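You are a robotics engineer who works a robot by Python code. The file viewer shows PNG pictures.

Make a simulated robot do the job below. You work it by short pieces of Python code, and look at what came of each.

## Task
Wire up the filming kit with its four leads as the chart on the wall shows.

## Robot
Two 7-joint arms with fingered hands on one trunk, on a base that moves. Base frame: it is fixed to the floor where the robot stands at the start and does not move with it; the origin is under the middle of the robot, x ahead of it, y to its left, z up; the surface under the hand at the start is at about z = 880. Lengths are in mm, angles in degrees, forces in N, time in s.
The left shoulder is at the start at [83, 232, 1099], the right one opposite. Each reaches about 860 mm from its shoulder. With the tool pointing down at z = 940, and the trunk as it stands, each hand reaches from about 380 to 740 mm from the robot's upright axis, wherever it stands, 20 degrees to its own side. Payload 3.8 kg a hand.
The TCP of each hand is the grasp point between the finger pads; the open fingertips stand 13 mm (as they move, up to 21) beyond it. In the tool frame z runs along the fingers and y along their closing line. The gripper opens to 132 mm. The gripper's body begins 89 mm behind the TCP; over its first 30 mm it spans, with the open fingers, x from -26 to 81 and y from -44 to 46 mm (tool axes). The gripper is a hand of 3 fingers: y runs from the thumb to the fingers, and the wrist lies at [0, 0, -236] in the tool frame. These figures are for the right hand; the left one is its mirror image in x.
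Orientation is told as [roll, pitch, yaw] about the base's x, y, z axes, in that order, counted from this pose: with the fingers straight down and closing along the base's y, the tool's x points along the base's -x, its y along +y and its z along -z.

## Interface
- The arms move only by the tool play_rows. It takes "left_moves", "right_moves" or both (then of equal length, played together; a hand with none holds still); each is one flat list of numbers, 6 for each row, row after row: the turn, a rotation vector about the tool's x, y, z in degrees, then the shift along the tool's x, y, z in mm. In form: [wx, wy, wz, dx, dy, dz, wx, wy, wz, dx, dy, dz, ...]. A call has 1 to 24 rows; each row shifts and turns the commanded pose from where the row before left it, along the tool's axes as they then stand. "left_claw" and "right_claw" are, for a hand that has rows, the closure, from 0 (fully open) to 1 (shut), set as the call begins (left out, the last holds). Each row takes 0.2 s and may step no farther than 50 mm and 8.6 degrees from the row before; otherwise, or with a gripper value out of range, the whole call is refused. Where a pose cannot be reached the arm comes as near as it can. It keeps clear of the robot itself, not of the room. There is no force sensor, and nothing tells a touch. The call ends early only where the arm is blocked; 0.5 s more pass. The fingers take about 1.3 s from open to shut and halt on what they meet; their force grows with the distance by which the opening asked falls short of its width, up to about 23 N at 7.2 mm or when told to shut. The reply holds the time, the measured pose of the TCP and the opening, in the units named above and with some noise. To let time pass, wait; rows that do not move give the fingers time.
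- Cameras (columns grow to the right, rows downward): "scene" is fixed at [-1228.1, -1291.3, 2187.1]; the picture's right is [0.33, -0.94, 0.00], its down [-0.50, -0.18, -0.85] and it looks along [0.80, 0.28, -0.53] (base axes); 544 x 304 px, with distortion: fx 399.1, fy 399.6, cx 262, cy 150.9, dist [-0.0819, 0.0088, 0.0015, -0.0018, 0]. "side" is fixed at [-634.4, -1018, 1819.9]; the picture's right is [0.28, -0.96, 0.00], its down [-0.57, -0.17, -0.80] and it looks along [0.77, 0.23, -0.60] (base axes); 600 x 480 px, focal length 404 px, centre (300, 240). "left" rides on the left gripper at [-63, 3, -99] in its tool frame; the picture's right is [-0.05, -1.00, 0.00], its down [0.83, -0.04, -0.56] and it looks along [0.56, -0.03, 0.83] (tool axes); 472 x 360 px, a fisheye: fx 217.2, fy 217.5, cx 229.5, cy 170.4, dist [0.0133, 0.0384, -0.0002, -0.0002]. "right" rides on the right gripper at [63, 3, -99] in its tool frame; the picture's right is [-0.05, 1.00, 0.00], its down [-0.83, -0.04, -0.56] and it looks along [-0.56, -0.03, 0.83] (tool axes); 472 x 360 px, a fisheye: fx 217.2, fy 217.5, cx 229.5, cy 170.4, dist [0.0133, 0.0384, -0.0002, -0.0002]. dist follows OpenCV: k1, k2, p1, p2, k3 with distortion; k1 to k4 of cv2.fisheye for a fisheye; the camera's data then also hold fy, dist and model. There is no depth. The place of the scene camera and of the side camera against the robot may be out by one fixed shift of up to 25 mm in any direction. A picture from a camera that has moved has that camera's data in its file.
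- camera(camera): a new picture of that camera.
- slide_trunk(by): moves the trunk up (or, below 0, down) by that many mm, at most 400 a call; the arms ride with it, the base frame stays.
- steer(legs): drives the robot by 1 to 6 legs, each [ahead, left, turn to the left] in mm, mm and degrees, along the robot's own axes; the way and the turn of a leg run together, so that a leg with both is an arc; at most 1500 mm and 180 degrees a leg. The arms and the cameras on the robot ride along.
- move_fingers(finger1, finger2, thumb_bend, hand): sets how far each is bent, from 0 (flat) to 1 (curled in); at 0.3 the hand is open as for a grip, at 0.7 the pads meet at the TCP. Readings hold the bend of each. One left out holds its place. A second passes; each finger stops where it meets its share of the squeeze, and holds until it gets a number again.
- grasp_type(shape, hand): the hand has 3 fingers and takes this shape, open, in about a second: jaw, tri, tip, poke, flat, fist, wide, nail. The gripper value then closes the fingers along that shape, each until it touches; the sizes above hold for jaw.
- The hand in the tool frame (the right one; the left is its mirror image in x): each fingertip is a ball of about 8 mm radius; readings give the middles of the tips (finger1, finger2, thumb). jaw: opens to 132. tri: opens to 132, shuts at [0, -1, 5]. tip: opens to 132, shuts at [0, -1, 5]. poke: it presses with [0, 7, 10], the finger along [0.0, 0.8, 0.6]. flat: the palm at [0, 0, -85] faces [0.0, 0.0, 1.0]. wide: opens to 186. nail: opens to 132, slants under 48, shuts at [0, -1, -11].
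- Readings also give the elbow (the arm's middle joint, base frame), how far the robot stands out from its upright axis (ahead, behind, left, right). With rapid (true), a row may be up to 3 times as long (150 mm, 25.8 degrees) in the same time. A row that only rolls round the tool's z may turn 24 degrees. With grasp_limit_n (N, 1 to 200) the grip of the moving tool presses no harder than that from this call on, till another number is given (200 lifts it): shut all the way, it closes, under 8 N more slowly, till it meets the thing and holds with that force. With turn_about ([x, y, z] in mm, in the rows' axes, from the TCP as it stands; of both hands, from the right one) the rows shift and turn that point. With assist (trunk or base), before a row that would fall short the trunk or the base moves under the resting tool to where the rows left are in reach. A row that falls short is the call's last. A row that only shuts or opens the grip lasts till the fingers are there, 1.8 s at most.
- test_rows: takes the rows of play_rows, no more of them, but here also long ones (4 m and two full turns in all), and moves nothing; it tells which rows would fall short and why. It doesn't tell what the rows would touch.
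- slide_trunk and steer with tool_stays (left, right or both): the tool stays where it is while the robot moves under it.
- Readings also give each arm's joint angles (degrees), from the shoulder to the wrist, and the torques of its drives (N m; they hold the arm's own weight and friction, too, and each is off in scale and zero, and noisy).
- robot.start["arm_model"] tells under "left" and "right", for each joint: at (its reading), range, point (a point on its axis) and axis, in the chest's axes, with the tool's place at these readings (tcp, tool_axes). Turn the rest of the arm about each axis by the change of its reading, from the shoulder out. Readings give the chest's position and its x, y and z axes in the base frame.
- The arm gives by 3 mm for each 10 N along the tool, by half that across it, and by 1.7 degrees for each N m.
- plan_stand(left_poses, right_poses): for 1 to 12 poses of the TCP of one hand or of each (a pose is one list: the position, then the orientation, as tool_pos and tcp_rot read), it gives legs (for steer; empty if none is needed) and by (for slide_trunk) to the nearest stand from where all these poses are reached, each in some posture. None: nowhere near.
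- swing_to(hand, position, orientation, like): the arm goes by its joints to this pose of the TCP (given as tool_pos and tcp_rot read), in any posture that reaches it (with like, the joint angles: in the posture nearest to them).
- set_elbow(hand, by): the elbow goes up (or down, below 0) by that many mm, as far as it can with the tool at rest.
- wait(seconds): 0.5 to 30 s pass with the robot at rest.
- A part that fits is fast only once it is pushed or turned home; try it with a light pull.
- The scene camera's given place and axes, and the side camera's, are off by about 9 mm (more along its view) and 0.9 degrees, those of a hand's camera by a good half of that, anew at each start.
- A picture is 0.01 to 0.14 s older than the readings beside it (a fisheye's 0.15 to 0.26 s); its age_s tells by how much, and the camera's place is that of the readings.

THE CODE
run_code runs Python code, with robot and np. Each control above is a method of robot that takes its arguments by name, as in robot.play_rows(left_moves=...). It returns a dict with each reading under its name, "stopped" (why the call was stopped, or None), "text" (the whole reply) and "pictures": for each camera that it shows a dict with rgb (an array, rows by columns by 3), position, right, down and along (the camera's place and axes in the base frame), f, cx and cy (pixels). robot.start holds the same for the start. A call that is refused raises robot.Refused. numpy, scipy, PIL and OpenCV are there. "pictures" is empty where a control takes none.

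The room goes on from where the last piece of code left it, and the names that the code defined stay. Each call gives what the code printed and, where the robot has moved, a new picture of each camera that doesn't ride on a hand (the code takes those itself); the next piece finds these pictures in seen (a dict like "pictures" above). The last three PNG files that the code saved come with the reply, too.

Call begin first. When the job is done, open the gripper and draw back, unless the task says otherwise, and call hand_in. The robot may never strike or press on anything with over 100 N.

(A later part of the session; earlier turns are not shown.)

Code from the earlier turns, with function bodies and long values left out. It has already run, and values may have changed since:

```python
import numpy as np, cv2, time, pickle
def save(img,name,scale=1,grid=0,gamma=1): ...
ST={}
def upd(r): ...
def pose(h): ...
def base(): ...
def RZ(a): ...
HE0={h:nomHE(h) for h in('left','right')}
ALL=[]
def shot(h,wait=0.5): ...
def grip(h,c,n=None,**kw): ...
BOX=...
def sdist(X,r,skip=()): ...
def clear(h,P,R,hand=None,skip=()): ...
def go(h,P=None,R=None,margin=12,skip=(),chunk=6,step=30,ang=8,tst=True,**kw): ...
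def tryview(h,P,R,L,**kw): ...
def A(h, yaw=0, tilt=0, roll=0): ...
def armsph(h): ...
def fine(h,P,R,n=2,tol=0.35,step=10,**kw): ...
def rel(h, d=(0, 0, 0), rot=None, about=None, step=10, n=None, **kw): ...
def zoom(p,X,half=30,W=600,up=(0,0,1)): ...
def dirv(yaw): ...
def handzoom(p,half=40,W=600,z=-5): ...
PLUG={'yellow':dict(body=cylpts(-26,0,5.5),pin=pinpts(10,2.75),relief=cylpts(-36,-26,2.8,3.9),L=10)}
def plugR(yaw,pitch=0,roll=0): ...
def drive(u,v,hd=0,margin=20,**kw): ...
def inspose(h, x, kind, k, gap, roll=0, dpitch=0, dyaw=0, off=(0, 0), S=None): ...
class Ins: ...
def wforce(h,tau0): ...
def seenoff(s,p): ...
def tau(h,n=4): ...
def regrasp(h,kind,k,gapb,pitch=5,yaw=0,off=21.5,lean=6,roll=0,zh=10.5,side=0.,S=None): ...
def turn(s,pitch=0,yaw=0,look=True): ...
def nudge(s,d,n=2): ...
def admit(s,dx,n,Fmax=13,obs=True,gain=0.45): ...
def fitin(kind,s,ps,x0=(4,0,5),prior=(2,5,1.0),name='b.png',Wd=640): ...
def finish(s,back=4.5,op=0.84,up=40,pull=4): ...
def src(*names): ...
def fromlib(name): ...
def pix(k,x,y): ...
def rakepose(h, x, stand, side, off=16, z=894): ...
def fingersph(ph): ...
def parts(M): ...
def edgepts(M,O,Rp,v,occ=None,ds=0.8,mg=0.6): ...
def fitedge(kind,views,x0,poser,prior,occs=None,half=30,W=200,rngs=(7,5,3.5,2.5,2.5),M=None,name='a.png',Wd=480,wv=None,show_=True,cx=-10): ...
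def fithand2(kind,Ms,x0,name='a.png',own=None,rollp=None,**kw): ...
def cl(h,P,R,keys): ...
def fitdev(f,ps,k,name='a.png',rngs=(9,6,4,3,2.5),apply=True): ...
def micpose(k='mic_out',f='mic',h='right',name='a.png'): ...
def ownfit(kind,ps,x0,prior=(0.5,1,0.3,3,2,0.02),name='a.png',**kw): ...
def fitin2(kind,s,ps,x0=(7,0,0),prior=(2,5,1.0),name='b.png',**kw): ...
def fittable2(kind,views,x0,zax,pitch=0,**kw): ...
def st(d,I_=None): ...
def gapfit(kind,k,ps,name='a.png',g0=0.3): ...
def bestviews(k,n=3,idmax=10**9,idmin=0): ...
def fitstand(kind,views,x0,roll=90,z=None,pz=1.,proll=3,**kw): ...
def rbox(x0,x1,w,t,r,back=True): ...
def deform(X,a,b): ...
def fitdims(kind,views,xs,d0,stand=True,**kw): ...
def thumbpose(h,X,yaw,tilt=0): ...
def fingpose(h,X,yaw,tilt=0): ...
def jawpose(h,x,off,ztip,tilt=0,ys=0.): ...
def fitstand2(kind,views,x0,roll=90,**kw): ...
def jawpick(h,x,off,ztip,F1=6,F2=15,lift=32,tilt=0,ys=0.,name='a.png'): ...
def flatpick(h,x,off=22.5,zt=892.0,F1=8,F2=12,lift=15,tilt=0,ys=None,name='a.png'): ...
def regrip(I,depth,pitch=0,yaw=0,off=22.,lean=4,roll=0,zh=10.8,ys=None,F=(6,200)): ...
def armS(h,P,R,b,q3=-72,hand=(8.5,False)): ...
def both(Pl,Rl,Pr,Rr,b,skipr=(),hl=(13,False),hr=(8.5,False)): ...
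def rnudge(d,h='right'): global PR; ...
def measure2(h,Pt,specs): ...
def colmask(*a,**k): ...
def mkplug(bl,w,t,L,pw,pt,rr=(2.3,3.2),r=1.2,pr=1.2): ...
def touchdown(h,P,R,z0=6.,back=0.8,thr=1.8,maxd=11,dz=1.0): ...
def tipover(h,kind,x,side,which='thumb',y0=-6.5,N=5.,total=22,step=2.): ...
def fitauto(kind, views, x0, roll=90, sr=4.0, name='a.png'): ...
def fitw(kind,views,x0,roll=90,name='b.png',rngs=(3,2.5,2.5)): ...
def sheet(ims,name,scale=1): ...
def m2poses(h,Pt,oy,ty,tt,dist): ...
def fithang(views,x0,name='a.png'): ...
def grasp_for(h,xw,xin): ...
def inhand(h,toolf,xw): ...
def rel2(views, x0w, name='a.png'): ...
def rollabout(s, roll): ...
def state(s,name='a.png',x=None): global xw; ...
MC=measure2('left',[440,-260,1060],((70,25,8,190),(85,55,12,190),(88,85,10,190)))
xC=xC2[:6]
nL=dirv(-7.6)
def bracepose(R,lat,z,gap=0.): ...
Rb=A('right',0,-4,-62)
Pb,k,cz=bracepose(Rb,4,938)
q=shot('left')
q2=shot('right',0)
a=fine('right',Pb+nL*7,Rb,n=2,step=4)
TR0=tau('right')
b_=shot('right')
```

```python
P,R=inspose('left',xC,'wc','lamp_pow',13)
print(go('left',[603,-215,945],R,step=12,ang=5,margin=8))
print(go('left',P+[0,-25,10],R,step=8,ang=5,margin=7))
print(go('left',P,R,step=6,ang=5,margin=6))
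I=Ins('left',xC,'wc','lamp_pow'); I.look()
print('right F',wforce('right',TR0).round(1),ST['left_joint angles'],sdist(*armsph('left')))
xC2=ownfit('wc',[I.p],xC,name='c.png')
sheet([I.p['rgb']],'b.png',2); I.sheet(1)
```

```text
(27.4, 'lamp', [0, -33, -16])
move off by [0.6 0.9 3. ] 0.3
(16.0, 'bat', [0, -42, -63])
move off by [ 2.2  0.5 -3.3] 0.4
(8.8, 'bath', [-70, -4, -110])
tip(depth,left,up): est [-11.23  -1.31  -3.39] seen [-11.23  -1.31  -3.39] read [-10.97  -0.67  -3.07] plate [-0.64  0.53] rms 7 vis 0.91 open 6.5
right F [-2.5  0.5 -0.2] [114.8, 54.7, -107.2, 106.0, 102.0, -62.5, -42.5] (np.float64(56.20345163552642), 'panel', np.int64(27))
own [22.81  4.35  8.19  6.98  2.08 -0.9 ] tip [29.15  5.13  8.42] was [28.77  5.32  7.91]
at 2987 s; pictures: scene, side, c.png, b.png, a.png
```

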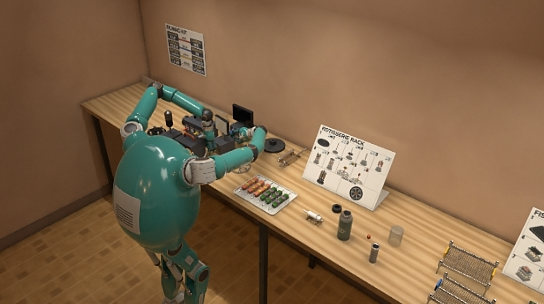

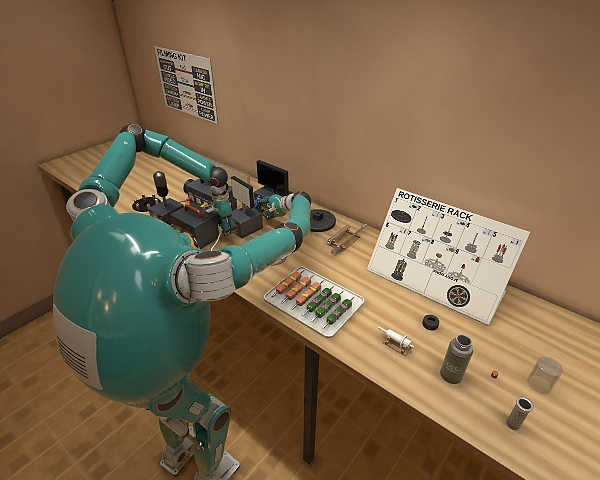

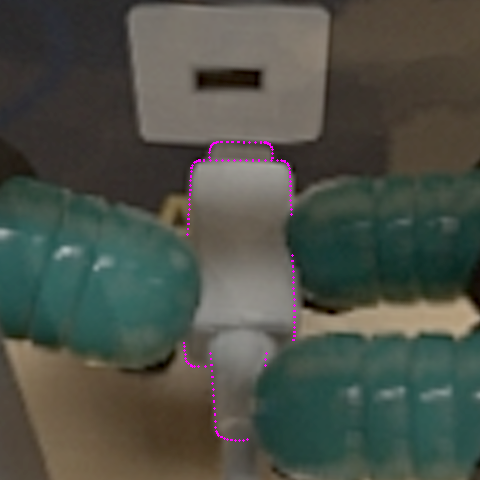

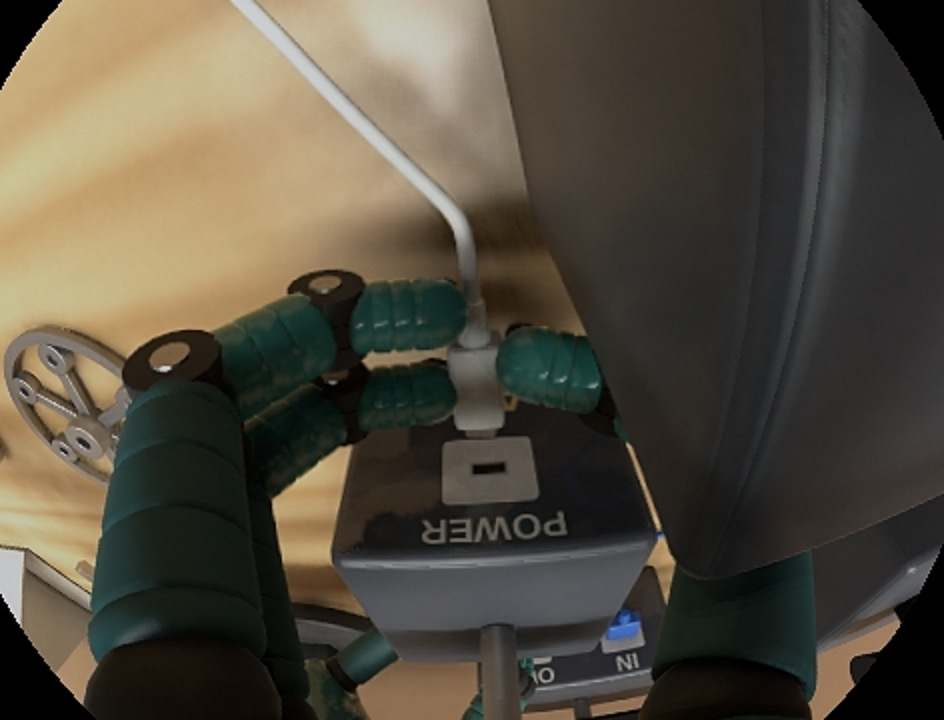

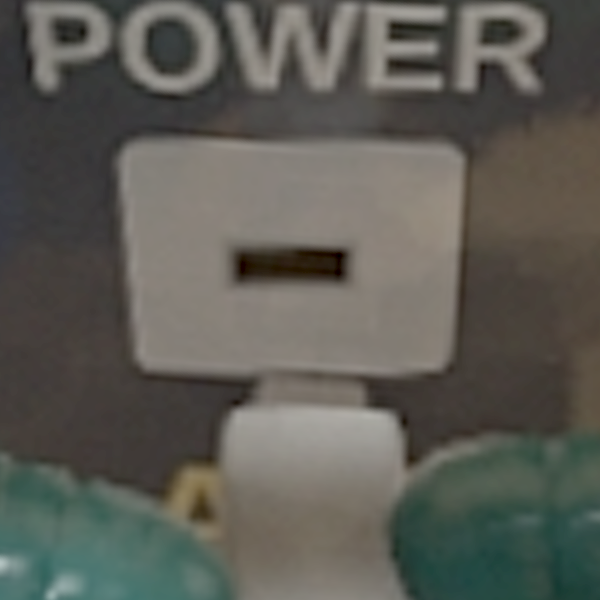

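```python
xa=ownfit('wc',[MC[-1][1]],xC,name='c.png'); xb=ownfit('wc',[MC[0][1]],xC,name='c.png')
I.to(9); xc_=ownfit('wc',[I.p],xC,name='c.png')
save(np.hstack([handzoom(p,26,500)['rgb'] for p in (MC[0][1],MC[-1][1],I.p)]),'b.png',gamma=0.7)
```

```text
own [22.23  4.5   7.99  8.18 -3.71 -0.9 ] tip [28.55  5.41  7.58] was [28.77  5.32  7.91]
own [22.41  4.07  7.95  6.58 -2.13 -0.9 ] tip [28.76  4.81  7.71] was [28.77  5.32  7.91]
tip(depth,left,up): est [-9.89 -0.02  0.33] seen [-10.58   0.05   0.9 ] read [-10.64   0.71   0.82] plate [-0.65 -0.13] rms 7 vis 0.81 open 6.5
own [22.54  4.29  8.1   6.74 -1.36 -0.9 ] tip [28.89  5.04  7.94] was [28.77  5.32  7.91]
at 2988 s; pictures: scene, side, c.png, b.png
```

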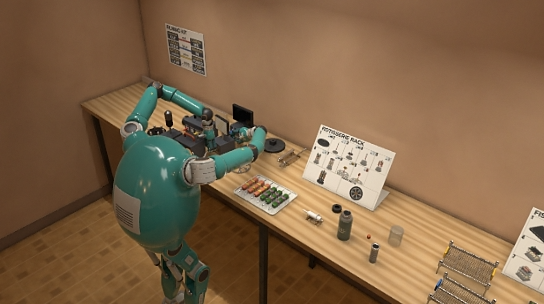

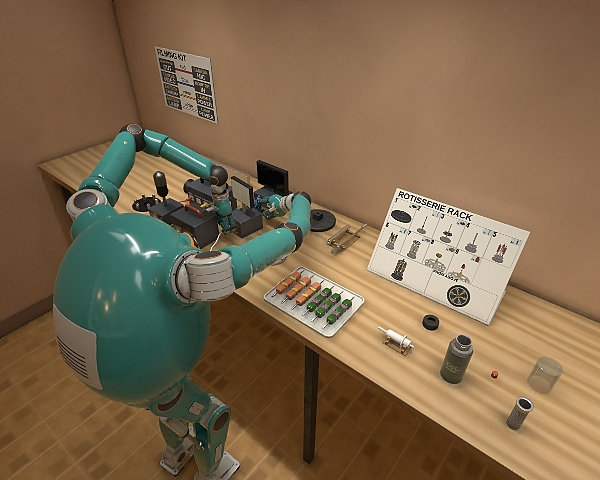

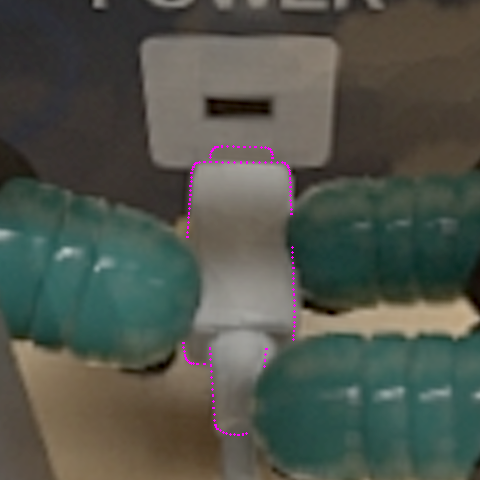

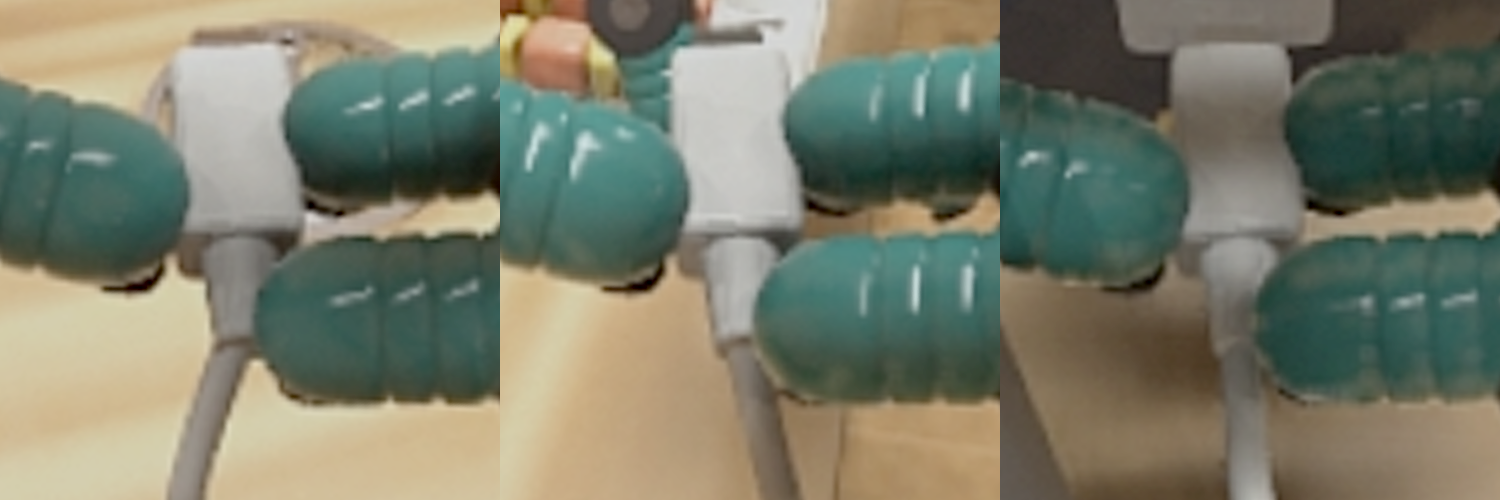

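```python
I.x=np.array([22.5,4.35,8.1,7.3,-0.3,-0.9])
I.to(5); I.to(2); I.to(2); I.tau0=tau('left'); I.sheet(3,half=16)
```

```text
tip(depth,left,up): est [-5.37 -0.13 -0.05] seen [-5.74 -0.14  0.25] read [-5.82  0.47  0.17] plate [-0.6  -0.15] rms 6 vis 0.73 open 6.5
tip(depth,left,up): est [-1.72 -0.09  0.68] seen [-2.24 -0.12  1.29] read [-1.89 -0.09  1.66] plate [-0.03  0.71] rms 6 vis 0.57 open 6.5
tip(depth,left,up): est [-2.18  0.55 -0.34] seen [-1.93  0.59 -0.64] read [-1.63  1.26 -0.32] plate [-0.68  0.6 ] rms 6 vis 0.62 open 6.5
at 2994 s; pictures: scene, side, a.png
```

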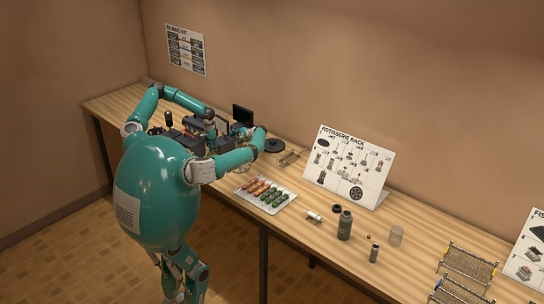

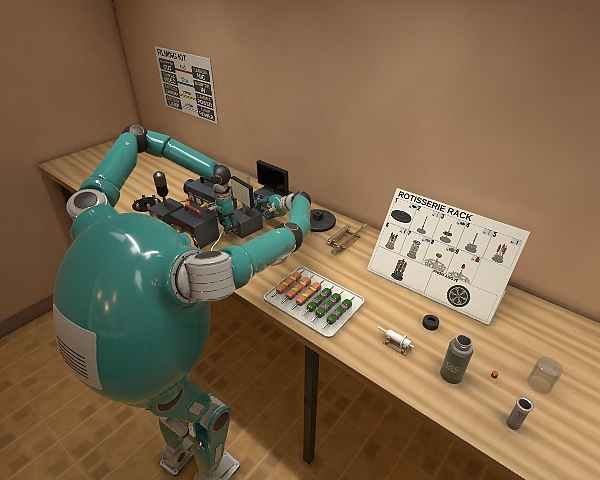

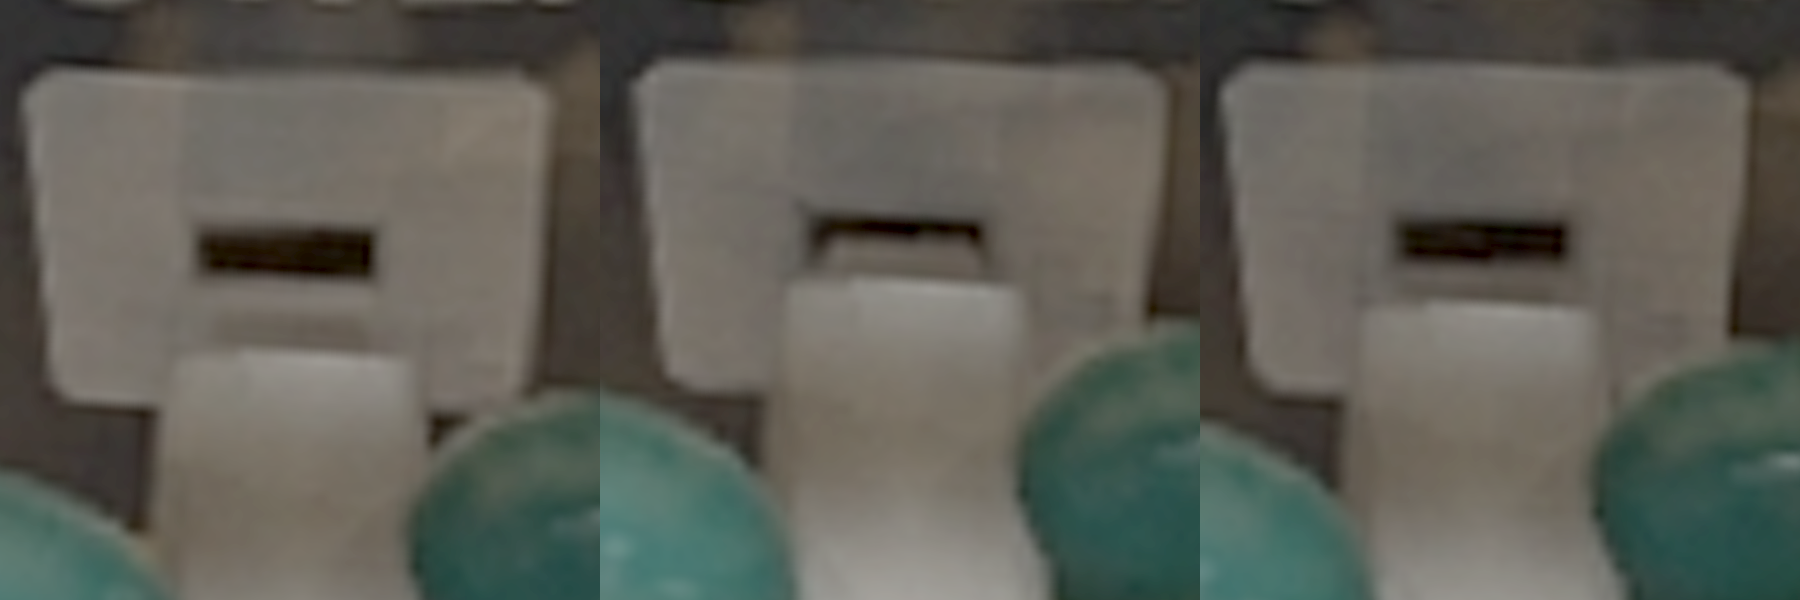

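```python
st((0.8,-0.15,0.5),I); st((0.8,0,0),I); I.sheet(3,half=16)
```

```text
tip(depth,left,up): est [-1.38  0.4   0.16] seen [-1.49  0.67  0.36] read [-1.27  0.48  0.59] plate [0.19 0.44] rms 6 vis 0.59 open 6.5
   step (0.8, -0.15, 0.5) F [-0.   0.1  0.5]
tip(depth,left,up): est [-0.58  0.4   0.16] seen [-0.17  0.06 -0.4 ] read [-0.03  0.26 -0.26] plate [-0.21  0.28] rms 6 vis 0.58 open 6.5
   step (0.8, 0, 0) F [ 0.4 -0.1  0.1]
at 2997 s; pictures: scene, side, a.png
```

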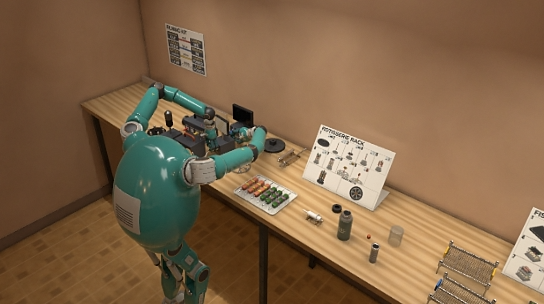

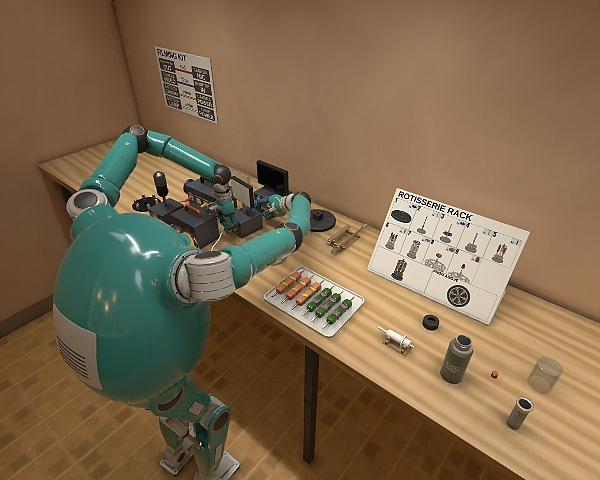

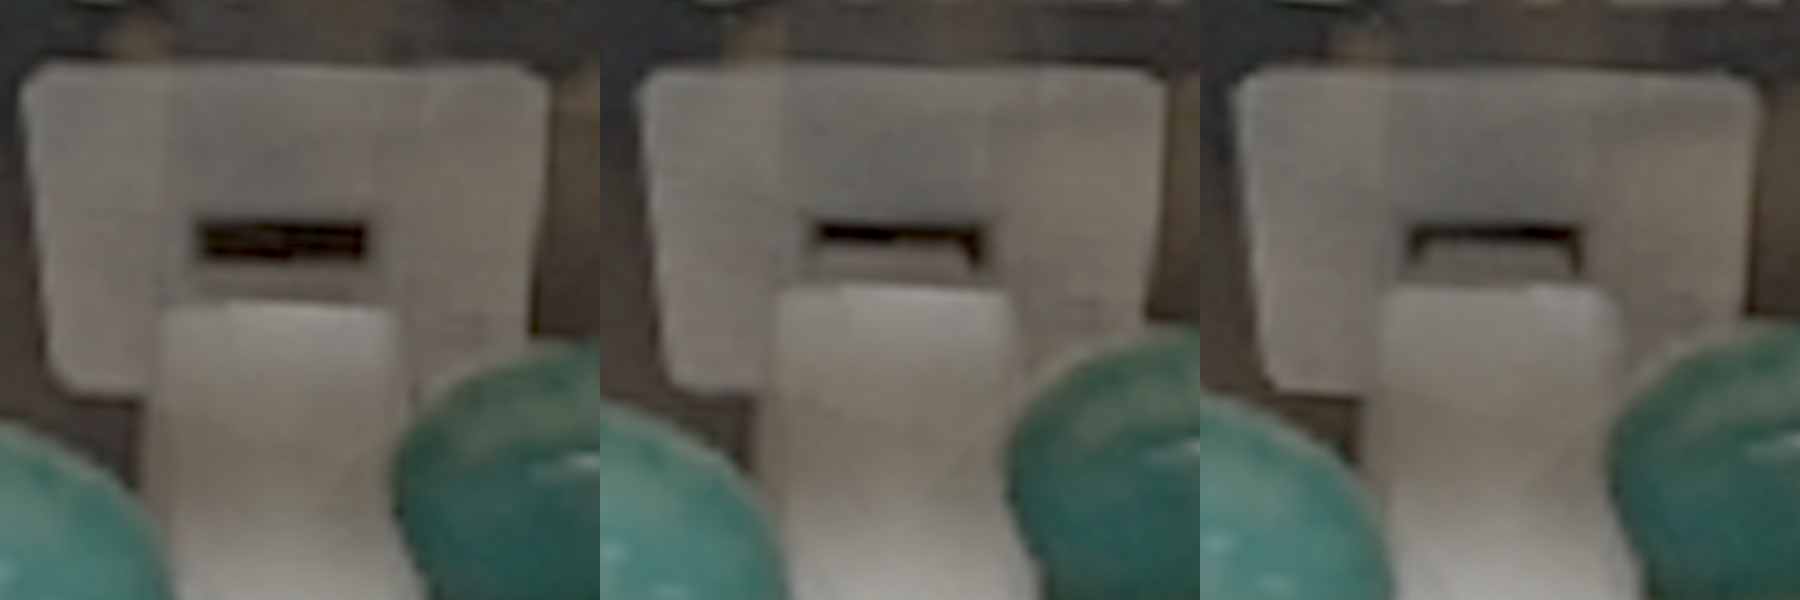

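```python
for i in range(6):
    d=(0.8,float(np.clip(-0.15*I.f[1],-.3,.3)),float(np.clip(-0.15*I.f[2],-.3,.3)))
    I.f=I.nudge(d,n=1); I.look(False); print('   ',np.round(d,2),'F',I.f.round(1),'R',wforce('right',TR0).round(1))
    if I.f[0]>4.2: break
I.sheet(3,half=16)
xc_=ownfit('wc',[I.p],I.x,name='c.png',M={k:v for k,v in PLUG['wc'].items() if k not in('pin','_eq')})
```

```text
tip(depth,left,up): est [0.22 0.41 0.14] seen [ 0.16 -0.36 -0.33] read [0.83 0.31 0.37] plate [-0.67  1.35] rms 7 vis 0.53 open 6.4
    [ 0.8   0.02 -0.02] F [ 1.2 -0.5  0.6] R [-2.7  0.8 -0.3]
tip(depth,left,up): est [1.02 0.49 0.05] seen [ 0.74 -0.12  0.71] read [ 0.37 -0.16  0.32] plate [ 0.03 -0.74] rms 6 vis 0.55 open 6.4
    [ 0.8   0.08 -0.09] F [2.6 0.1 0.9] R [-2.8  0.6 -0.1]
tip(depth,left,up): est [ 1.82  0.47 -0.08] seen [0.86 0.28 0.55] read [0.46 0.23 0.13] plate [ 0.05 -0.79] rms 6 vis 0.55 open 6.4
    [ 0.8  -0.02 -0.13] F [2.9 0.6 0.8] R [-2.8  0.3 -0. ]
tip(depth,left,up): est [ 2.62  0.38 -0.2 ] seen [ 1.69  0.3  -0.54] read [ 1.68  1.43 -0.56] plate [-1.13 -0.03] rms 6 vis 0.53 open 6.5
    [ 0.8  -0.09 -0.11] F [ 4.5  0.3 -1.7] R [-3.1  0.   0.1]
own [22.23  4.21  7.94  6.35  0.52 -0.9 ] tip [28.59  4.92  8.  ] was [28.85  5.16  8.07]
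at 3001 s; pictures: scene, side, a.png, c.png
```

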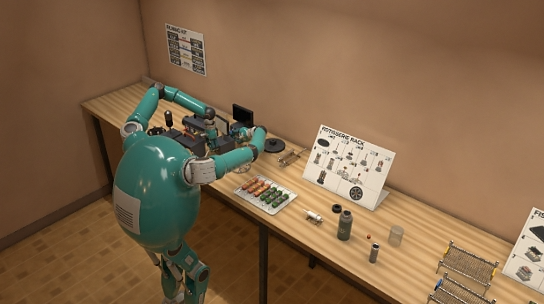

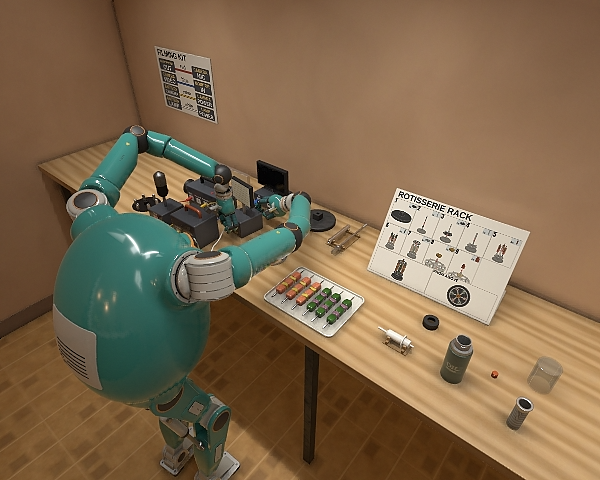

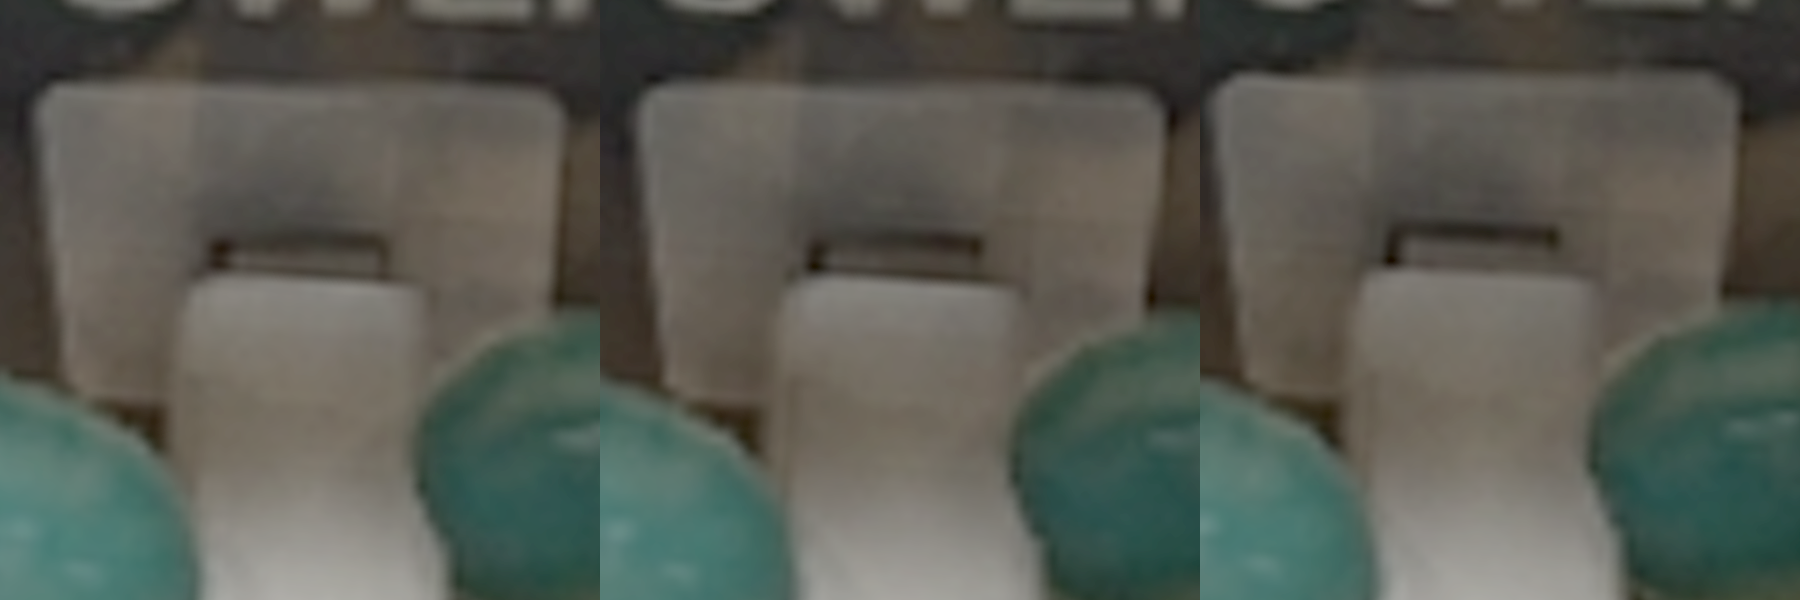

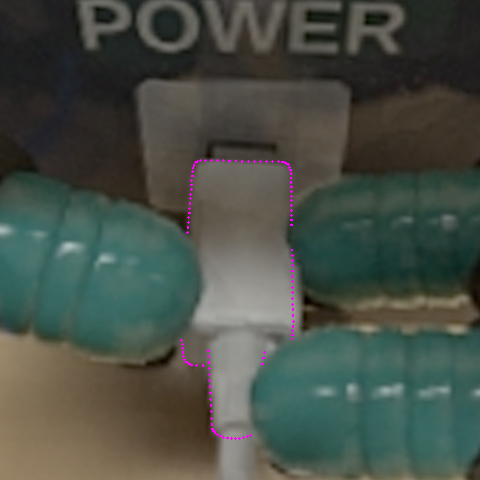

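```python
rnudge(-nL*0.9)
st((0,0.25,0.3),I)
grip('left',1.0,grasp_limit_n=200); I.f=I.nudge((0,0,0),n=1); I.look(False); print(I.f.round(1),ST['left_fingertips'])
fprev=I.f[0]
for i in range(8):
    d=(1.0,float(np.clip(-0.15*I.f[1],-.3,.3)),float(np.clip(-0.15*I.f[2],-.3,.3)))
    I.f=I.nudge(d,n=1); I.look(False); print('   ',np.round(d,2),'F',I.f.round(1),'R',wforce('right',TR0).round(1))
    if I.f[0]>12.5 or I.f[0]<fprev-2.5: break
    fprev=I.f[0]
I.sheet(3,half=16)
save(np.hstack([handzoom(p,30,400)['rgb'] for p in (ALL[-i-3],ALL[-i-2],ALL[-2],ALL[-1])]),'b.png',gamma=0.7)
```

```text
R [ 778.  -167.8  937.8] read [ 780.2 -166.2  938.3] F [-4.5 -0.3  0.1]
tip(depth,left,up): est [2.62 0.63 0.1 ] seen [1.64 0.46 0.28] read [1.8  0.78 0.44] plate [-0.32  0.33] rms 6 vis 0.50 open 6.4
   step (0, 0.25, 0.3) F [4.5 0.6 1.1]
tip(depth,left,up): est [2.62 0.63 0.1 ] seen [1.82 0.93 0.68] read [1.95 1.17 0.82] plate [-0.23  0.28] rms 5 vis 0.47 open 5.3
[ 4.5 -0.6 -0.3] [[-11.7, 8.1, -12.4], [12.1, 10.0, -9.9], [-0.3, -14.3, -12.0]]
tip(depth,left,up): est [3.62 0.71 0.15] seen [1.81 0.97 0.73] read [1.91 1.25 0.82] plate [-0.29  0.19] rms 5 vis 0.47 open 5.3
    [1.   0.08 0.05] F [ 4.4 -0.3 -0.6] R [-4.5 -0.6  0.3]
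tip(depth,left,up): est [4.62 0.76 0.23] seen [2.08 1.02 0.68] read [2.73 1.21 1.32] plate [-0.2  1.3] rms 6 vis 0.43 open 4.8
    [1.   0.05 0.08] F [ 5.5 -0.6 -0.4] R [-4.9 -0.3  0.2]
tip(depth,left,up): est [5.62 0.85 0.3 ] seen [2.08 0.99 0.4 ] read [2.76 1.32 1.06] plate [-0.34  1.35] rms 5 vis 0.44 open 4.8
    [1.   0.09 0.07] F [ 5.6 -0.5  0. ] R [-5.1 -0.4  0.4]
tip(depth,left,up): est [6.62 0.93 0.29] seen [3.29 1.07 0.34] read [3.74 1.2  0.78] plate [-0.13  0.9 ] rms 5 vis 0.41 open 4.8
    [ 1.    0.08 -0.01] F [ 7.9 -0.1 -0.2] R [-5.3 -0.2  0.5]
tip(depth,left,up): est [7.62 0.95 0.32] seen [ 4.15  1.37 -0.17] read [ 3.9   1.55 -0.42] plate [-0.18 -0.5 ] rms 5 vis 0.44 open 4.7
    [1.   0.02 0.03] F [ 9.3  0.3 -0.3] R [-5.5 -0.4  0.6]
tip(depth,left,up): est [8.62 0.9  0.37] seen [ 4.75  1.38 -0.39] read [ 4.49  1.54 -0.64] plate [-0.15 -0.52] rms 5 vis 0.43 open 4.7
    [ 1.   -0.04  0.05] F [10.9  0.  -0.5] R [-5.9 -0.3  0.6]
tip(depth,left,up): est [9.62 0.9  0.45] seen [4.37 1.51 0.5 ] read [4.54 1.18 0.67] plate [0.33 0.36] rms 4 vis 0.39 open 4.4
    [ 1.   -0.    0.08] F [11.3 -0.2  0.3] R [-5.8 -0.5  0.8]
tip(depth,left,up): est [10.62  0.93  0.4 ] seen [ 7.78  1.19 -0.15] read [ 7.78  1.31 -0.15] plate [-0.12 -0.  ] rms 4 vis 0.32 open 4.4
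    [ 1.    0.03 -0.05] F [ 8.9 -0.6 -1. ] R [-5.4 -0.2  0.3]
at 3013 s; pictures: scene, side, a.png, b.png
```

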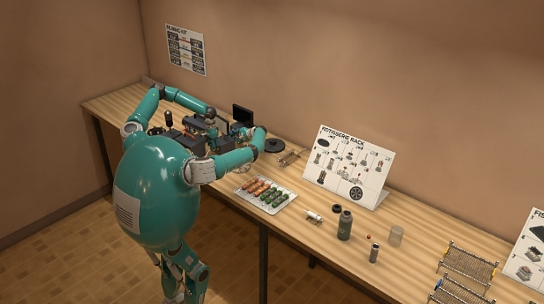

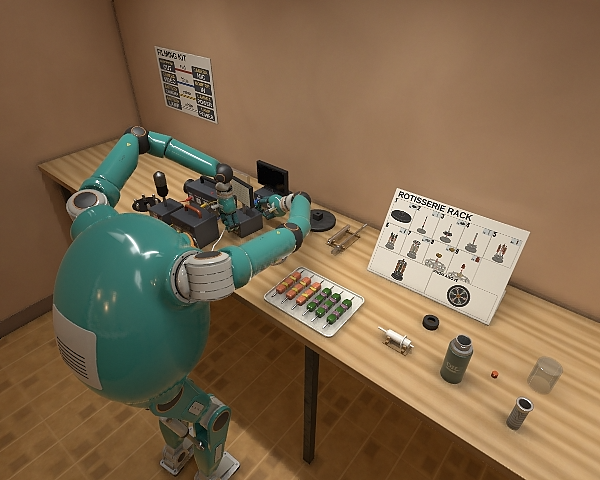

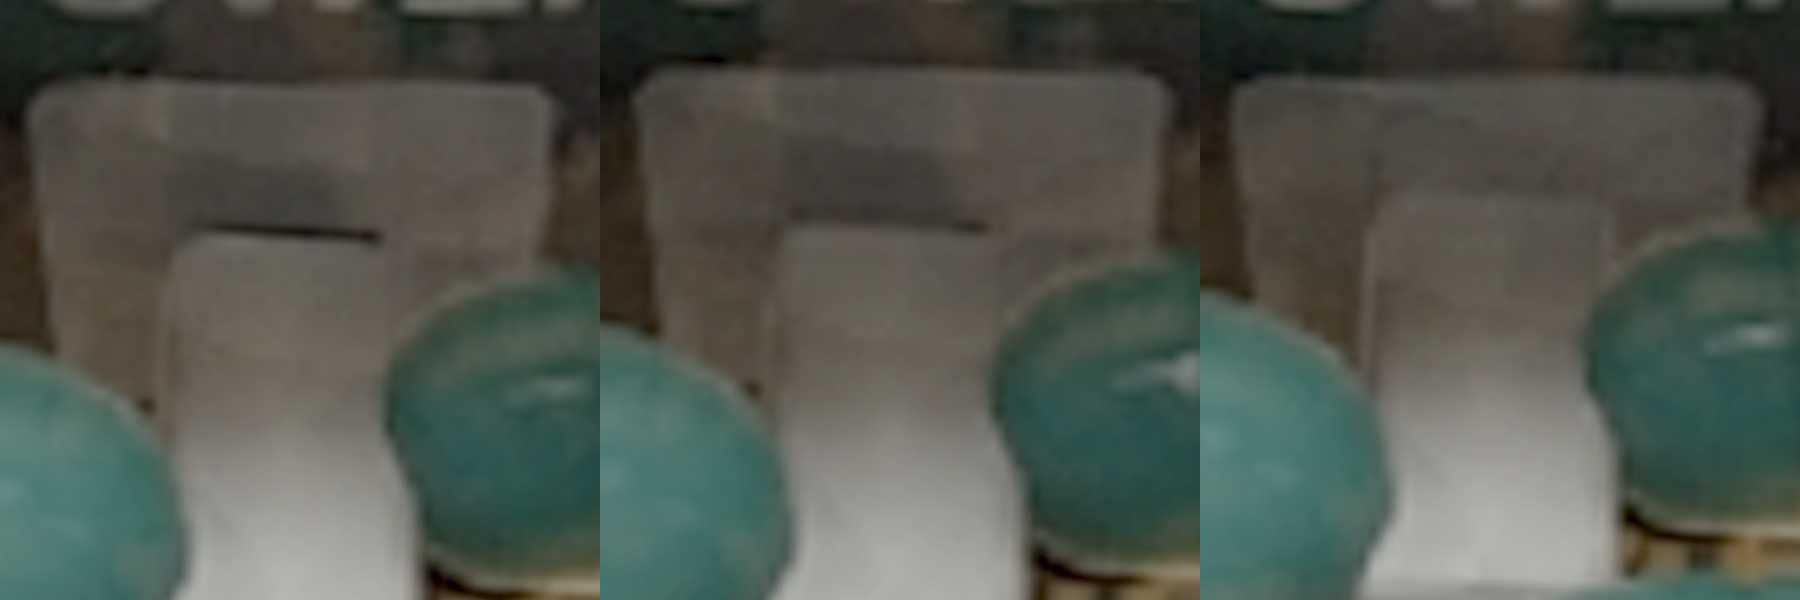

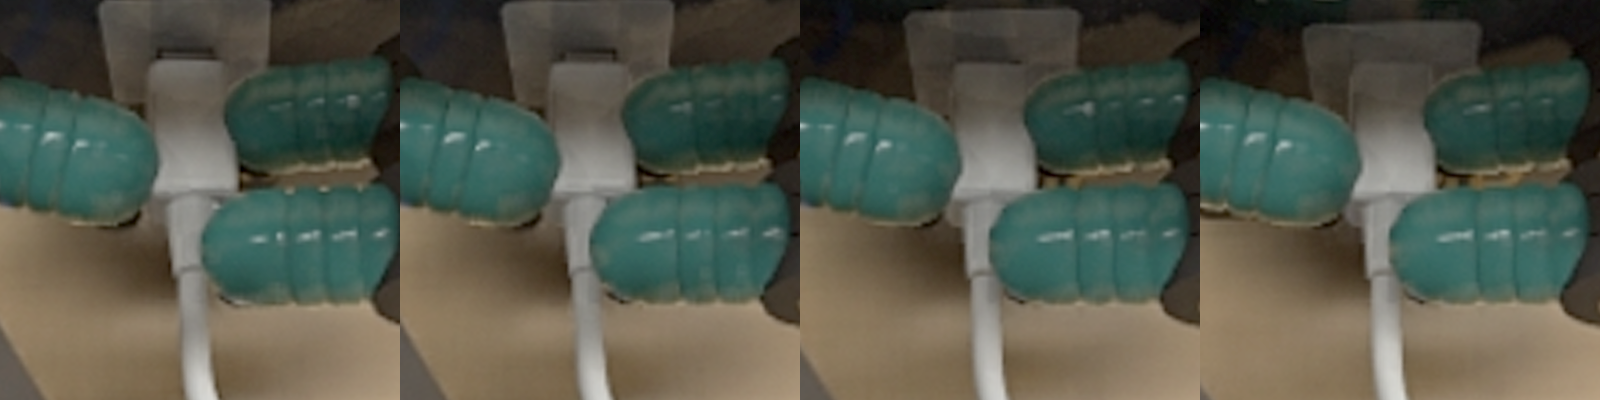

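```python
st((1,0,0.1),I); st((0.8,0,0),I); print('R',wforce('right',TR0).round(1))
st((-3.2,0,0),I); rnudge(nL*2.0); st((-2.0,0,0),I); rnudge(nL*3.0)
f=I.f; tot=0
while f[0]>-3.0 and tot<6: f=I.nudge((-0.8,0,0)); tot+=1; print('pull',f.round(1))
I.look(False); f=I.nudge((min(-f[0]/2.2,3),0,0)); print('back',f.round(1)); I.look(False)
I.sheet(3,half=16)
```

```text
tip(depth,left,up): est [11.62  0.93  0.5 ] seen [ 7.84  1.2  -0.22] read [ 7.85  1.35 -0.21] plate [-0.14  0.02] rms 4 vis 0.32 open 4.4
   step (1, 0, 0.1) F [ 9.4 -0.2 -1. ]
tip(depth,left,up): est [12.42  0.93  0.5 ] seen [ 7.99  1.19 -0.43] read [ 7.98  1.33 -0.44] plate [-0.15 -0.02] rms 4 vis 0.32 open 4.3
   step (0.8, 0, 0) F [12.3  0.3 -0.8]
R [-6.1 -0.3  0.6]
tip(depth,left,up): est [9.22 0.93 0.5 ] seen [ 7.92  1.18 -0.11] read [ 7.9   1.31 -0.12] plate [-0.13 -0.03] rms 4 vis 0.31 open 4.3
   step (-3.2, 0, 0) F [ 6.5 -0.1 -0.7]
   R [ 780.  -168.1  937.8] read [ 780.6 -165.8  938.7] F [-1.2  0.7  0.3]
tip(depth,left,up): est [7.22 0.93 0.5 ] seen [7.41 1.09 0.54] read [7.74 1.17 0.84] plate [-0.08  0.66] rms 4 vis 0.29 open 4.4
   step (-2.0, 0, 0) F [1.3 0.5 0.4]
   R [ 783.  -168.5  937.8] read [ 783.5 -166.9  938.2] F [ 0.  -0.1  0.3]
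pull [-2.8 -0.1  0.6]
pull [-2.7 -0.   0.4]
pull [-5.7 -0.4  0.7]
tip(depth,left,up): est [4.82 0.93 0.5 ] seen [6.43 0.92 1.08] read [6.7  1.48 1.33] plate [-0.56  0.54] rms 4 vis 0.30 open 4.3
back [ 1.5 -1.2  0.9]
tip(depth,left,up): est [7.41 0.93 0.5 ] seen [6.55 0.88 0.79] read [6.85 1.44 1.06] plate [-0.56  0.58] rms 4 vis 0.31 open 4.3
at 3027 s; pictures: scene, side, a.png
```

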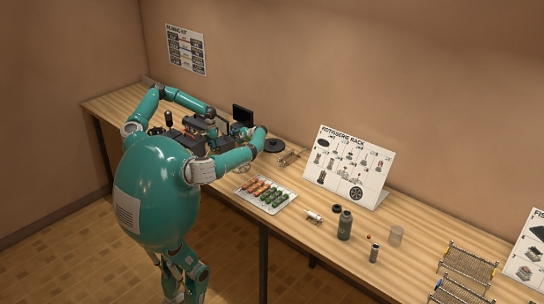

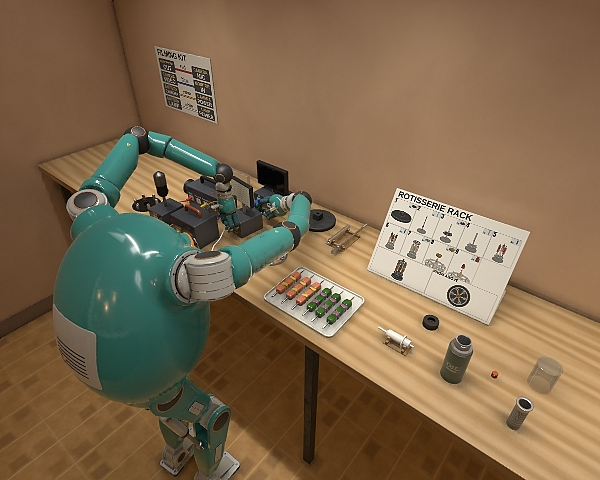

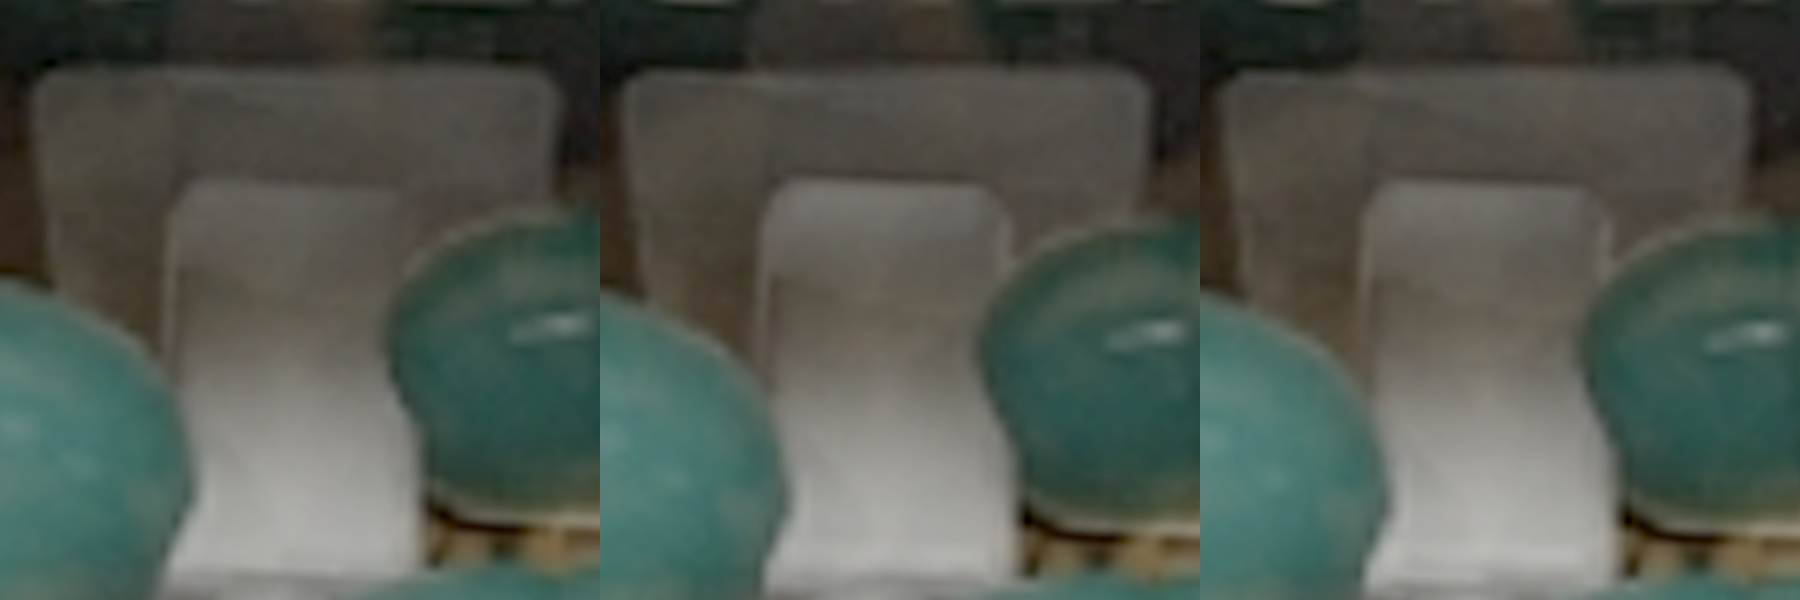

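```python
st((1.4,0.1,-0.1),I); st((-1.8,0,0),I)
grip('left',0.85); a=shot('left',0.6)
P,R=pose('left'); print(clear('left',P+[0,0,20],R,hand=(20.,True)))
rel('left',-dirv(-7.6)*2+[0,0,32],step=5); q=shot('left',0.6)
S1=I.S[0]
save(np.hstack([zoom(p,S1+[-12,0,0],32,600)['rgb'] for p in (a,q)]),'b.png',gamma=0.7)
Mn={k:v for k,v in PLUG['wc'].items() if k not in('pin','_eq')}
xw=fitedge('wc',[q],np.r_[S1,-7.6,0,0],lambda i,x:(x[:3],plugR(*x[3:6])),[2,2,0.4,3,2,2],[fingersph(q)],M=Mn,name='a.png'); print((xw[:3]-S1).round(2),xw[3:].round(1),seenoff(I,q).round(2))
```

```text
tip(depth,left,up): est [8.81 1.03 0.4 ] seen [6.61 0.97 0.71] read [6.92 1.55 1.  ] plate [-0.58  0.62] rms 4 vis 0.31 open 4.3
   step (1.4, 0.1, -0.1) F [ 3.2 -0.3  0.5]
tip(depth,left,up): est [7.01 1.03 0.4 ] seen [6.59 1.01 0.75] read [6.89 1.58 1.02] plate [-0.58  0.59] rms 4 vis 0.31 open 4.3
   step (-1.8, 0, 0) F [ 0.4 -0.2  0.6]
(4.5, 'lamp', [12, 20, -12])
[0.62 0.47 0.32] [-8.4 -3.5  1.7] [0.1  0.74 1.47]
at 3034 s; pictures: scene, side, b.png, a.png
```

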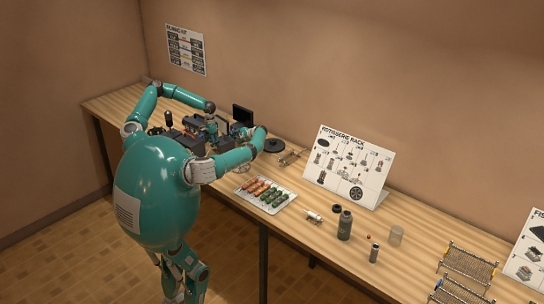

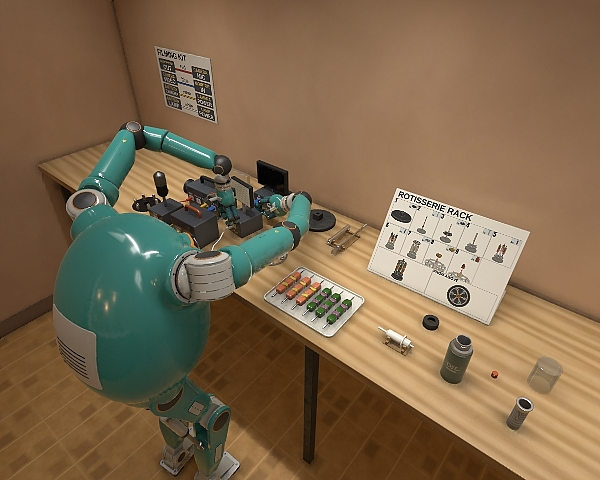

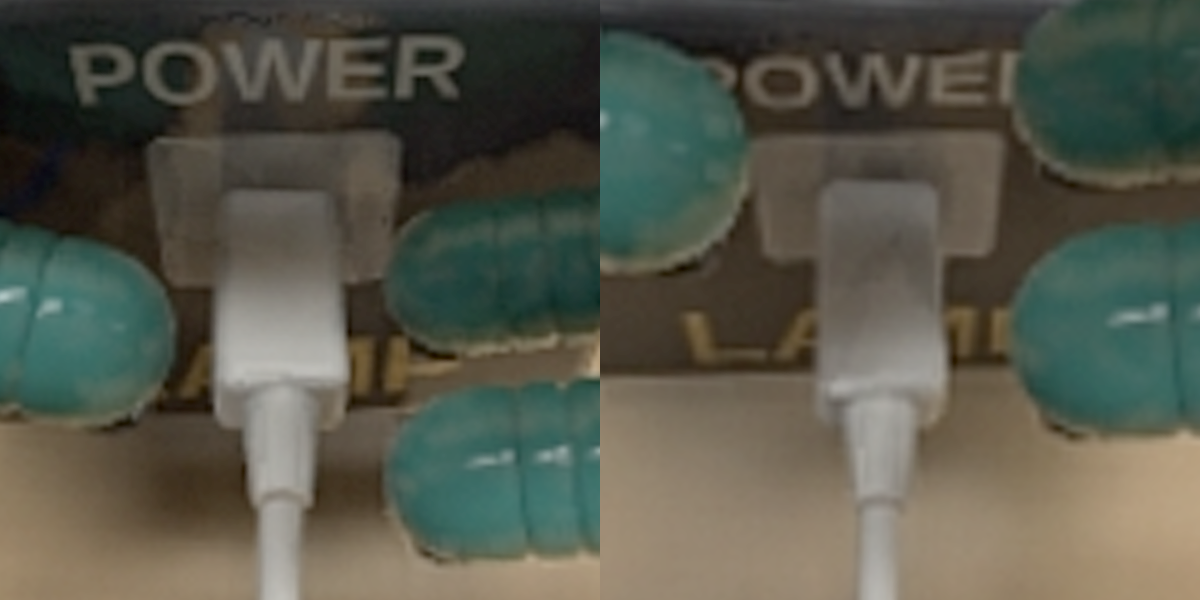

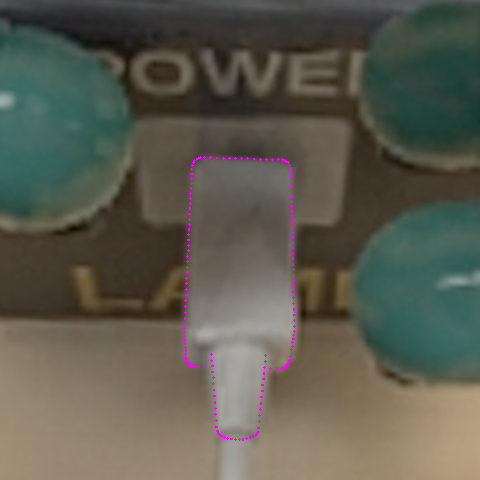

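```python
BOX['wplug2']=np.array([615,652,-158.5,-145.5,920,930,-7.6]) if isinstance(BOX['yplug3'],np.ndarray) else (615,652,-158.5,-145.5,920,930,-7.6)
rel('right',nL*8,step=3)
print(go('right',[788,-270,955],Rb,step=12,margin=5))
print(go('right',[730,-390,1030],A('right',0,-2,-45),step=20,ang=6))
P,R=pose('left'); print(go('left',P+[-6,0,70],R,step=12,margin=4))
print(go('left',[580,-130,1130],A('left',-10,0,0),step=15,margin=8))
print(go('right',[620,-380,1020],A('right',45,15,0),step=20,ang=7))
Ro=A('right',80,25); C=S1+RZ(-7.6)@[-6,-165,62]; Po=C-Ro@HE0['right'][1]
print(Po.round(),clear('right',Po,Ro),both(*pose('left'),Po,Ro,base()))
grip('right',0.6)
V=[]; v=tryview('right',Po,Ro,V,step=15,ang=6)
if v: save(np.hstack([zoom(v,S1+[-12,0,0],32,600)['rgb'],cv2.resize(v['rgb'],(787,600))]),'a.png',gamma=0.75)
```

```text
(13.2, 'lamp', [12, 2, 4])
(44.9, 'table', [0, -48, -41])
(12.5, 'lamp', [12, 19, -12])
(49.9, 'panel', [30, 0, -112])
(114.5, 'wheel', [12, 2, 4])
[ 644. -220.  924.] (1.9, 'lamp', [-12, 2, 4]) {'ql': [115, 65, -72, 104, 114, -99, -39], 'el': np.float64(0.0), 'qr': [91, 38, -72, 95, 84, -63, -89], 'er': np.float64(0.0), 'd': 90, 'al': (172, 'michead'), 'ar': (73, 'panel')}
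1087 (14.3, 'lamp', [0, -35, 4]) [ 625. -313.  981.] [97, 39, -80, 95, 89, -57, -88] [ 550. -602. 1182.]
at 3054 s; pictures: scene, side, a.png
```

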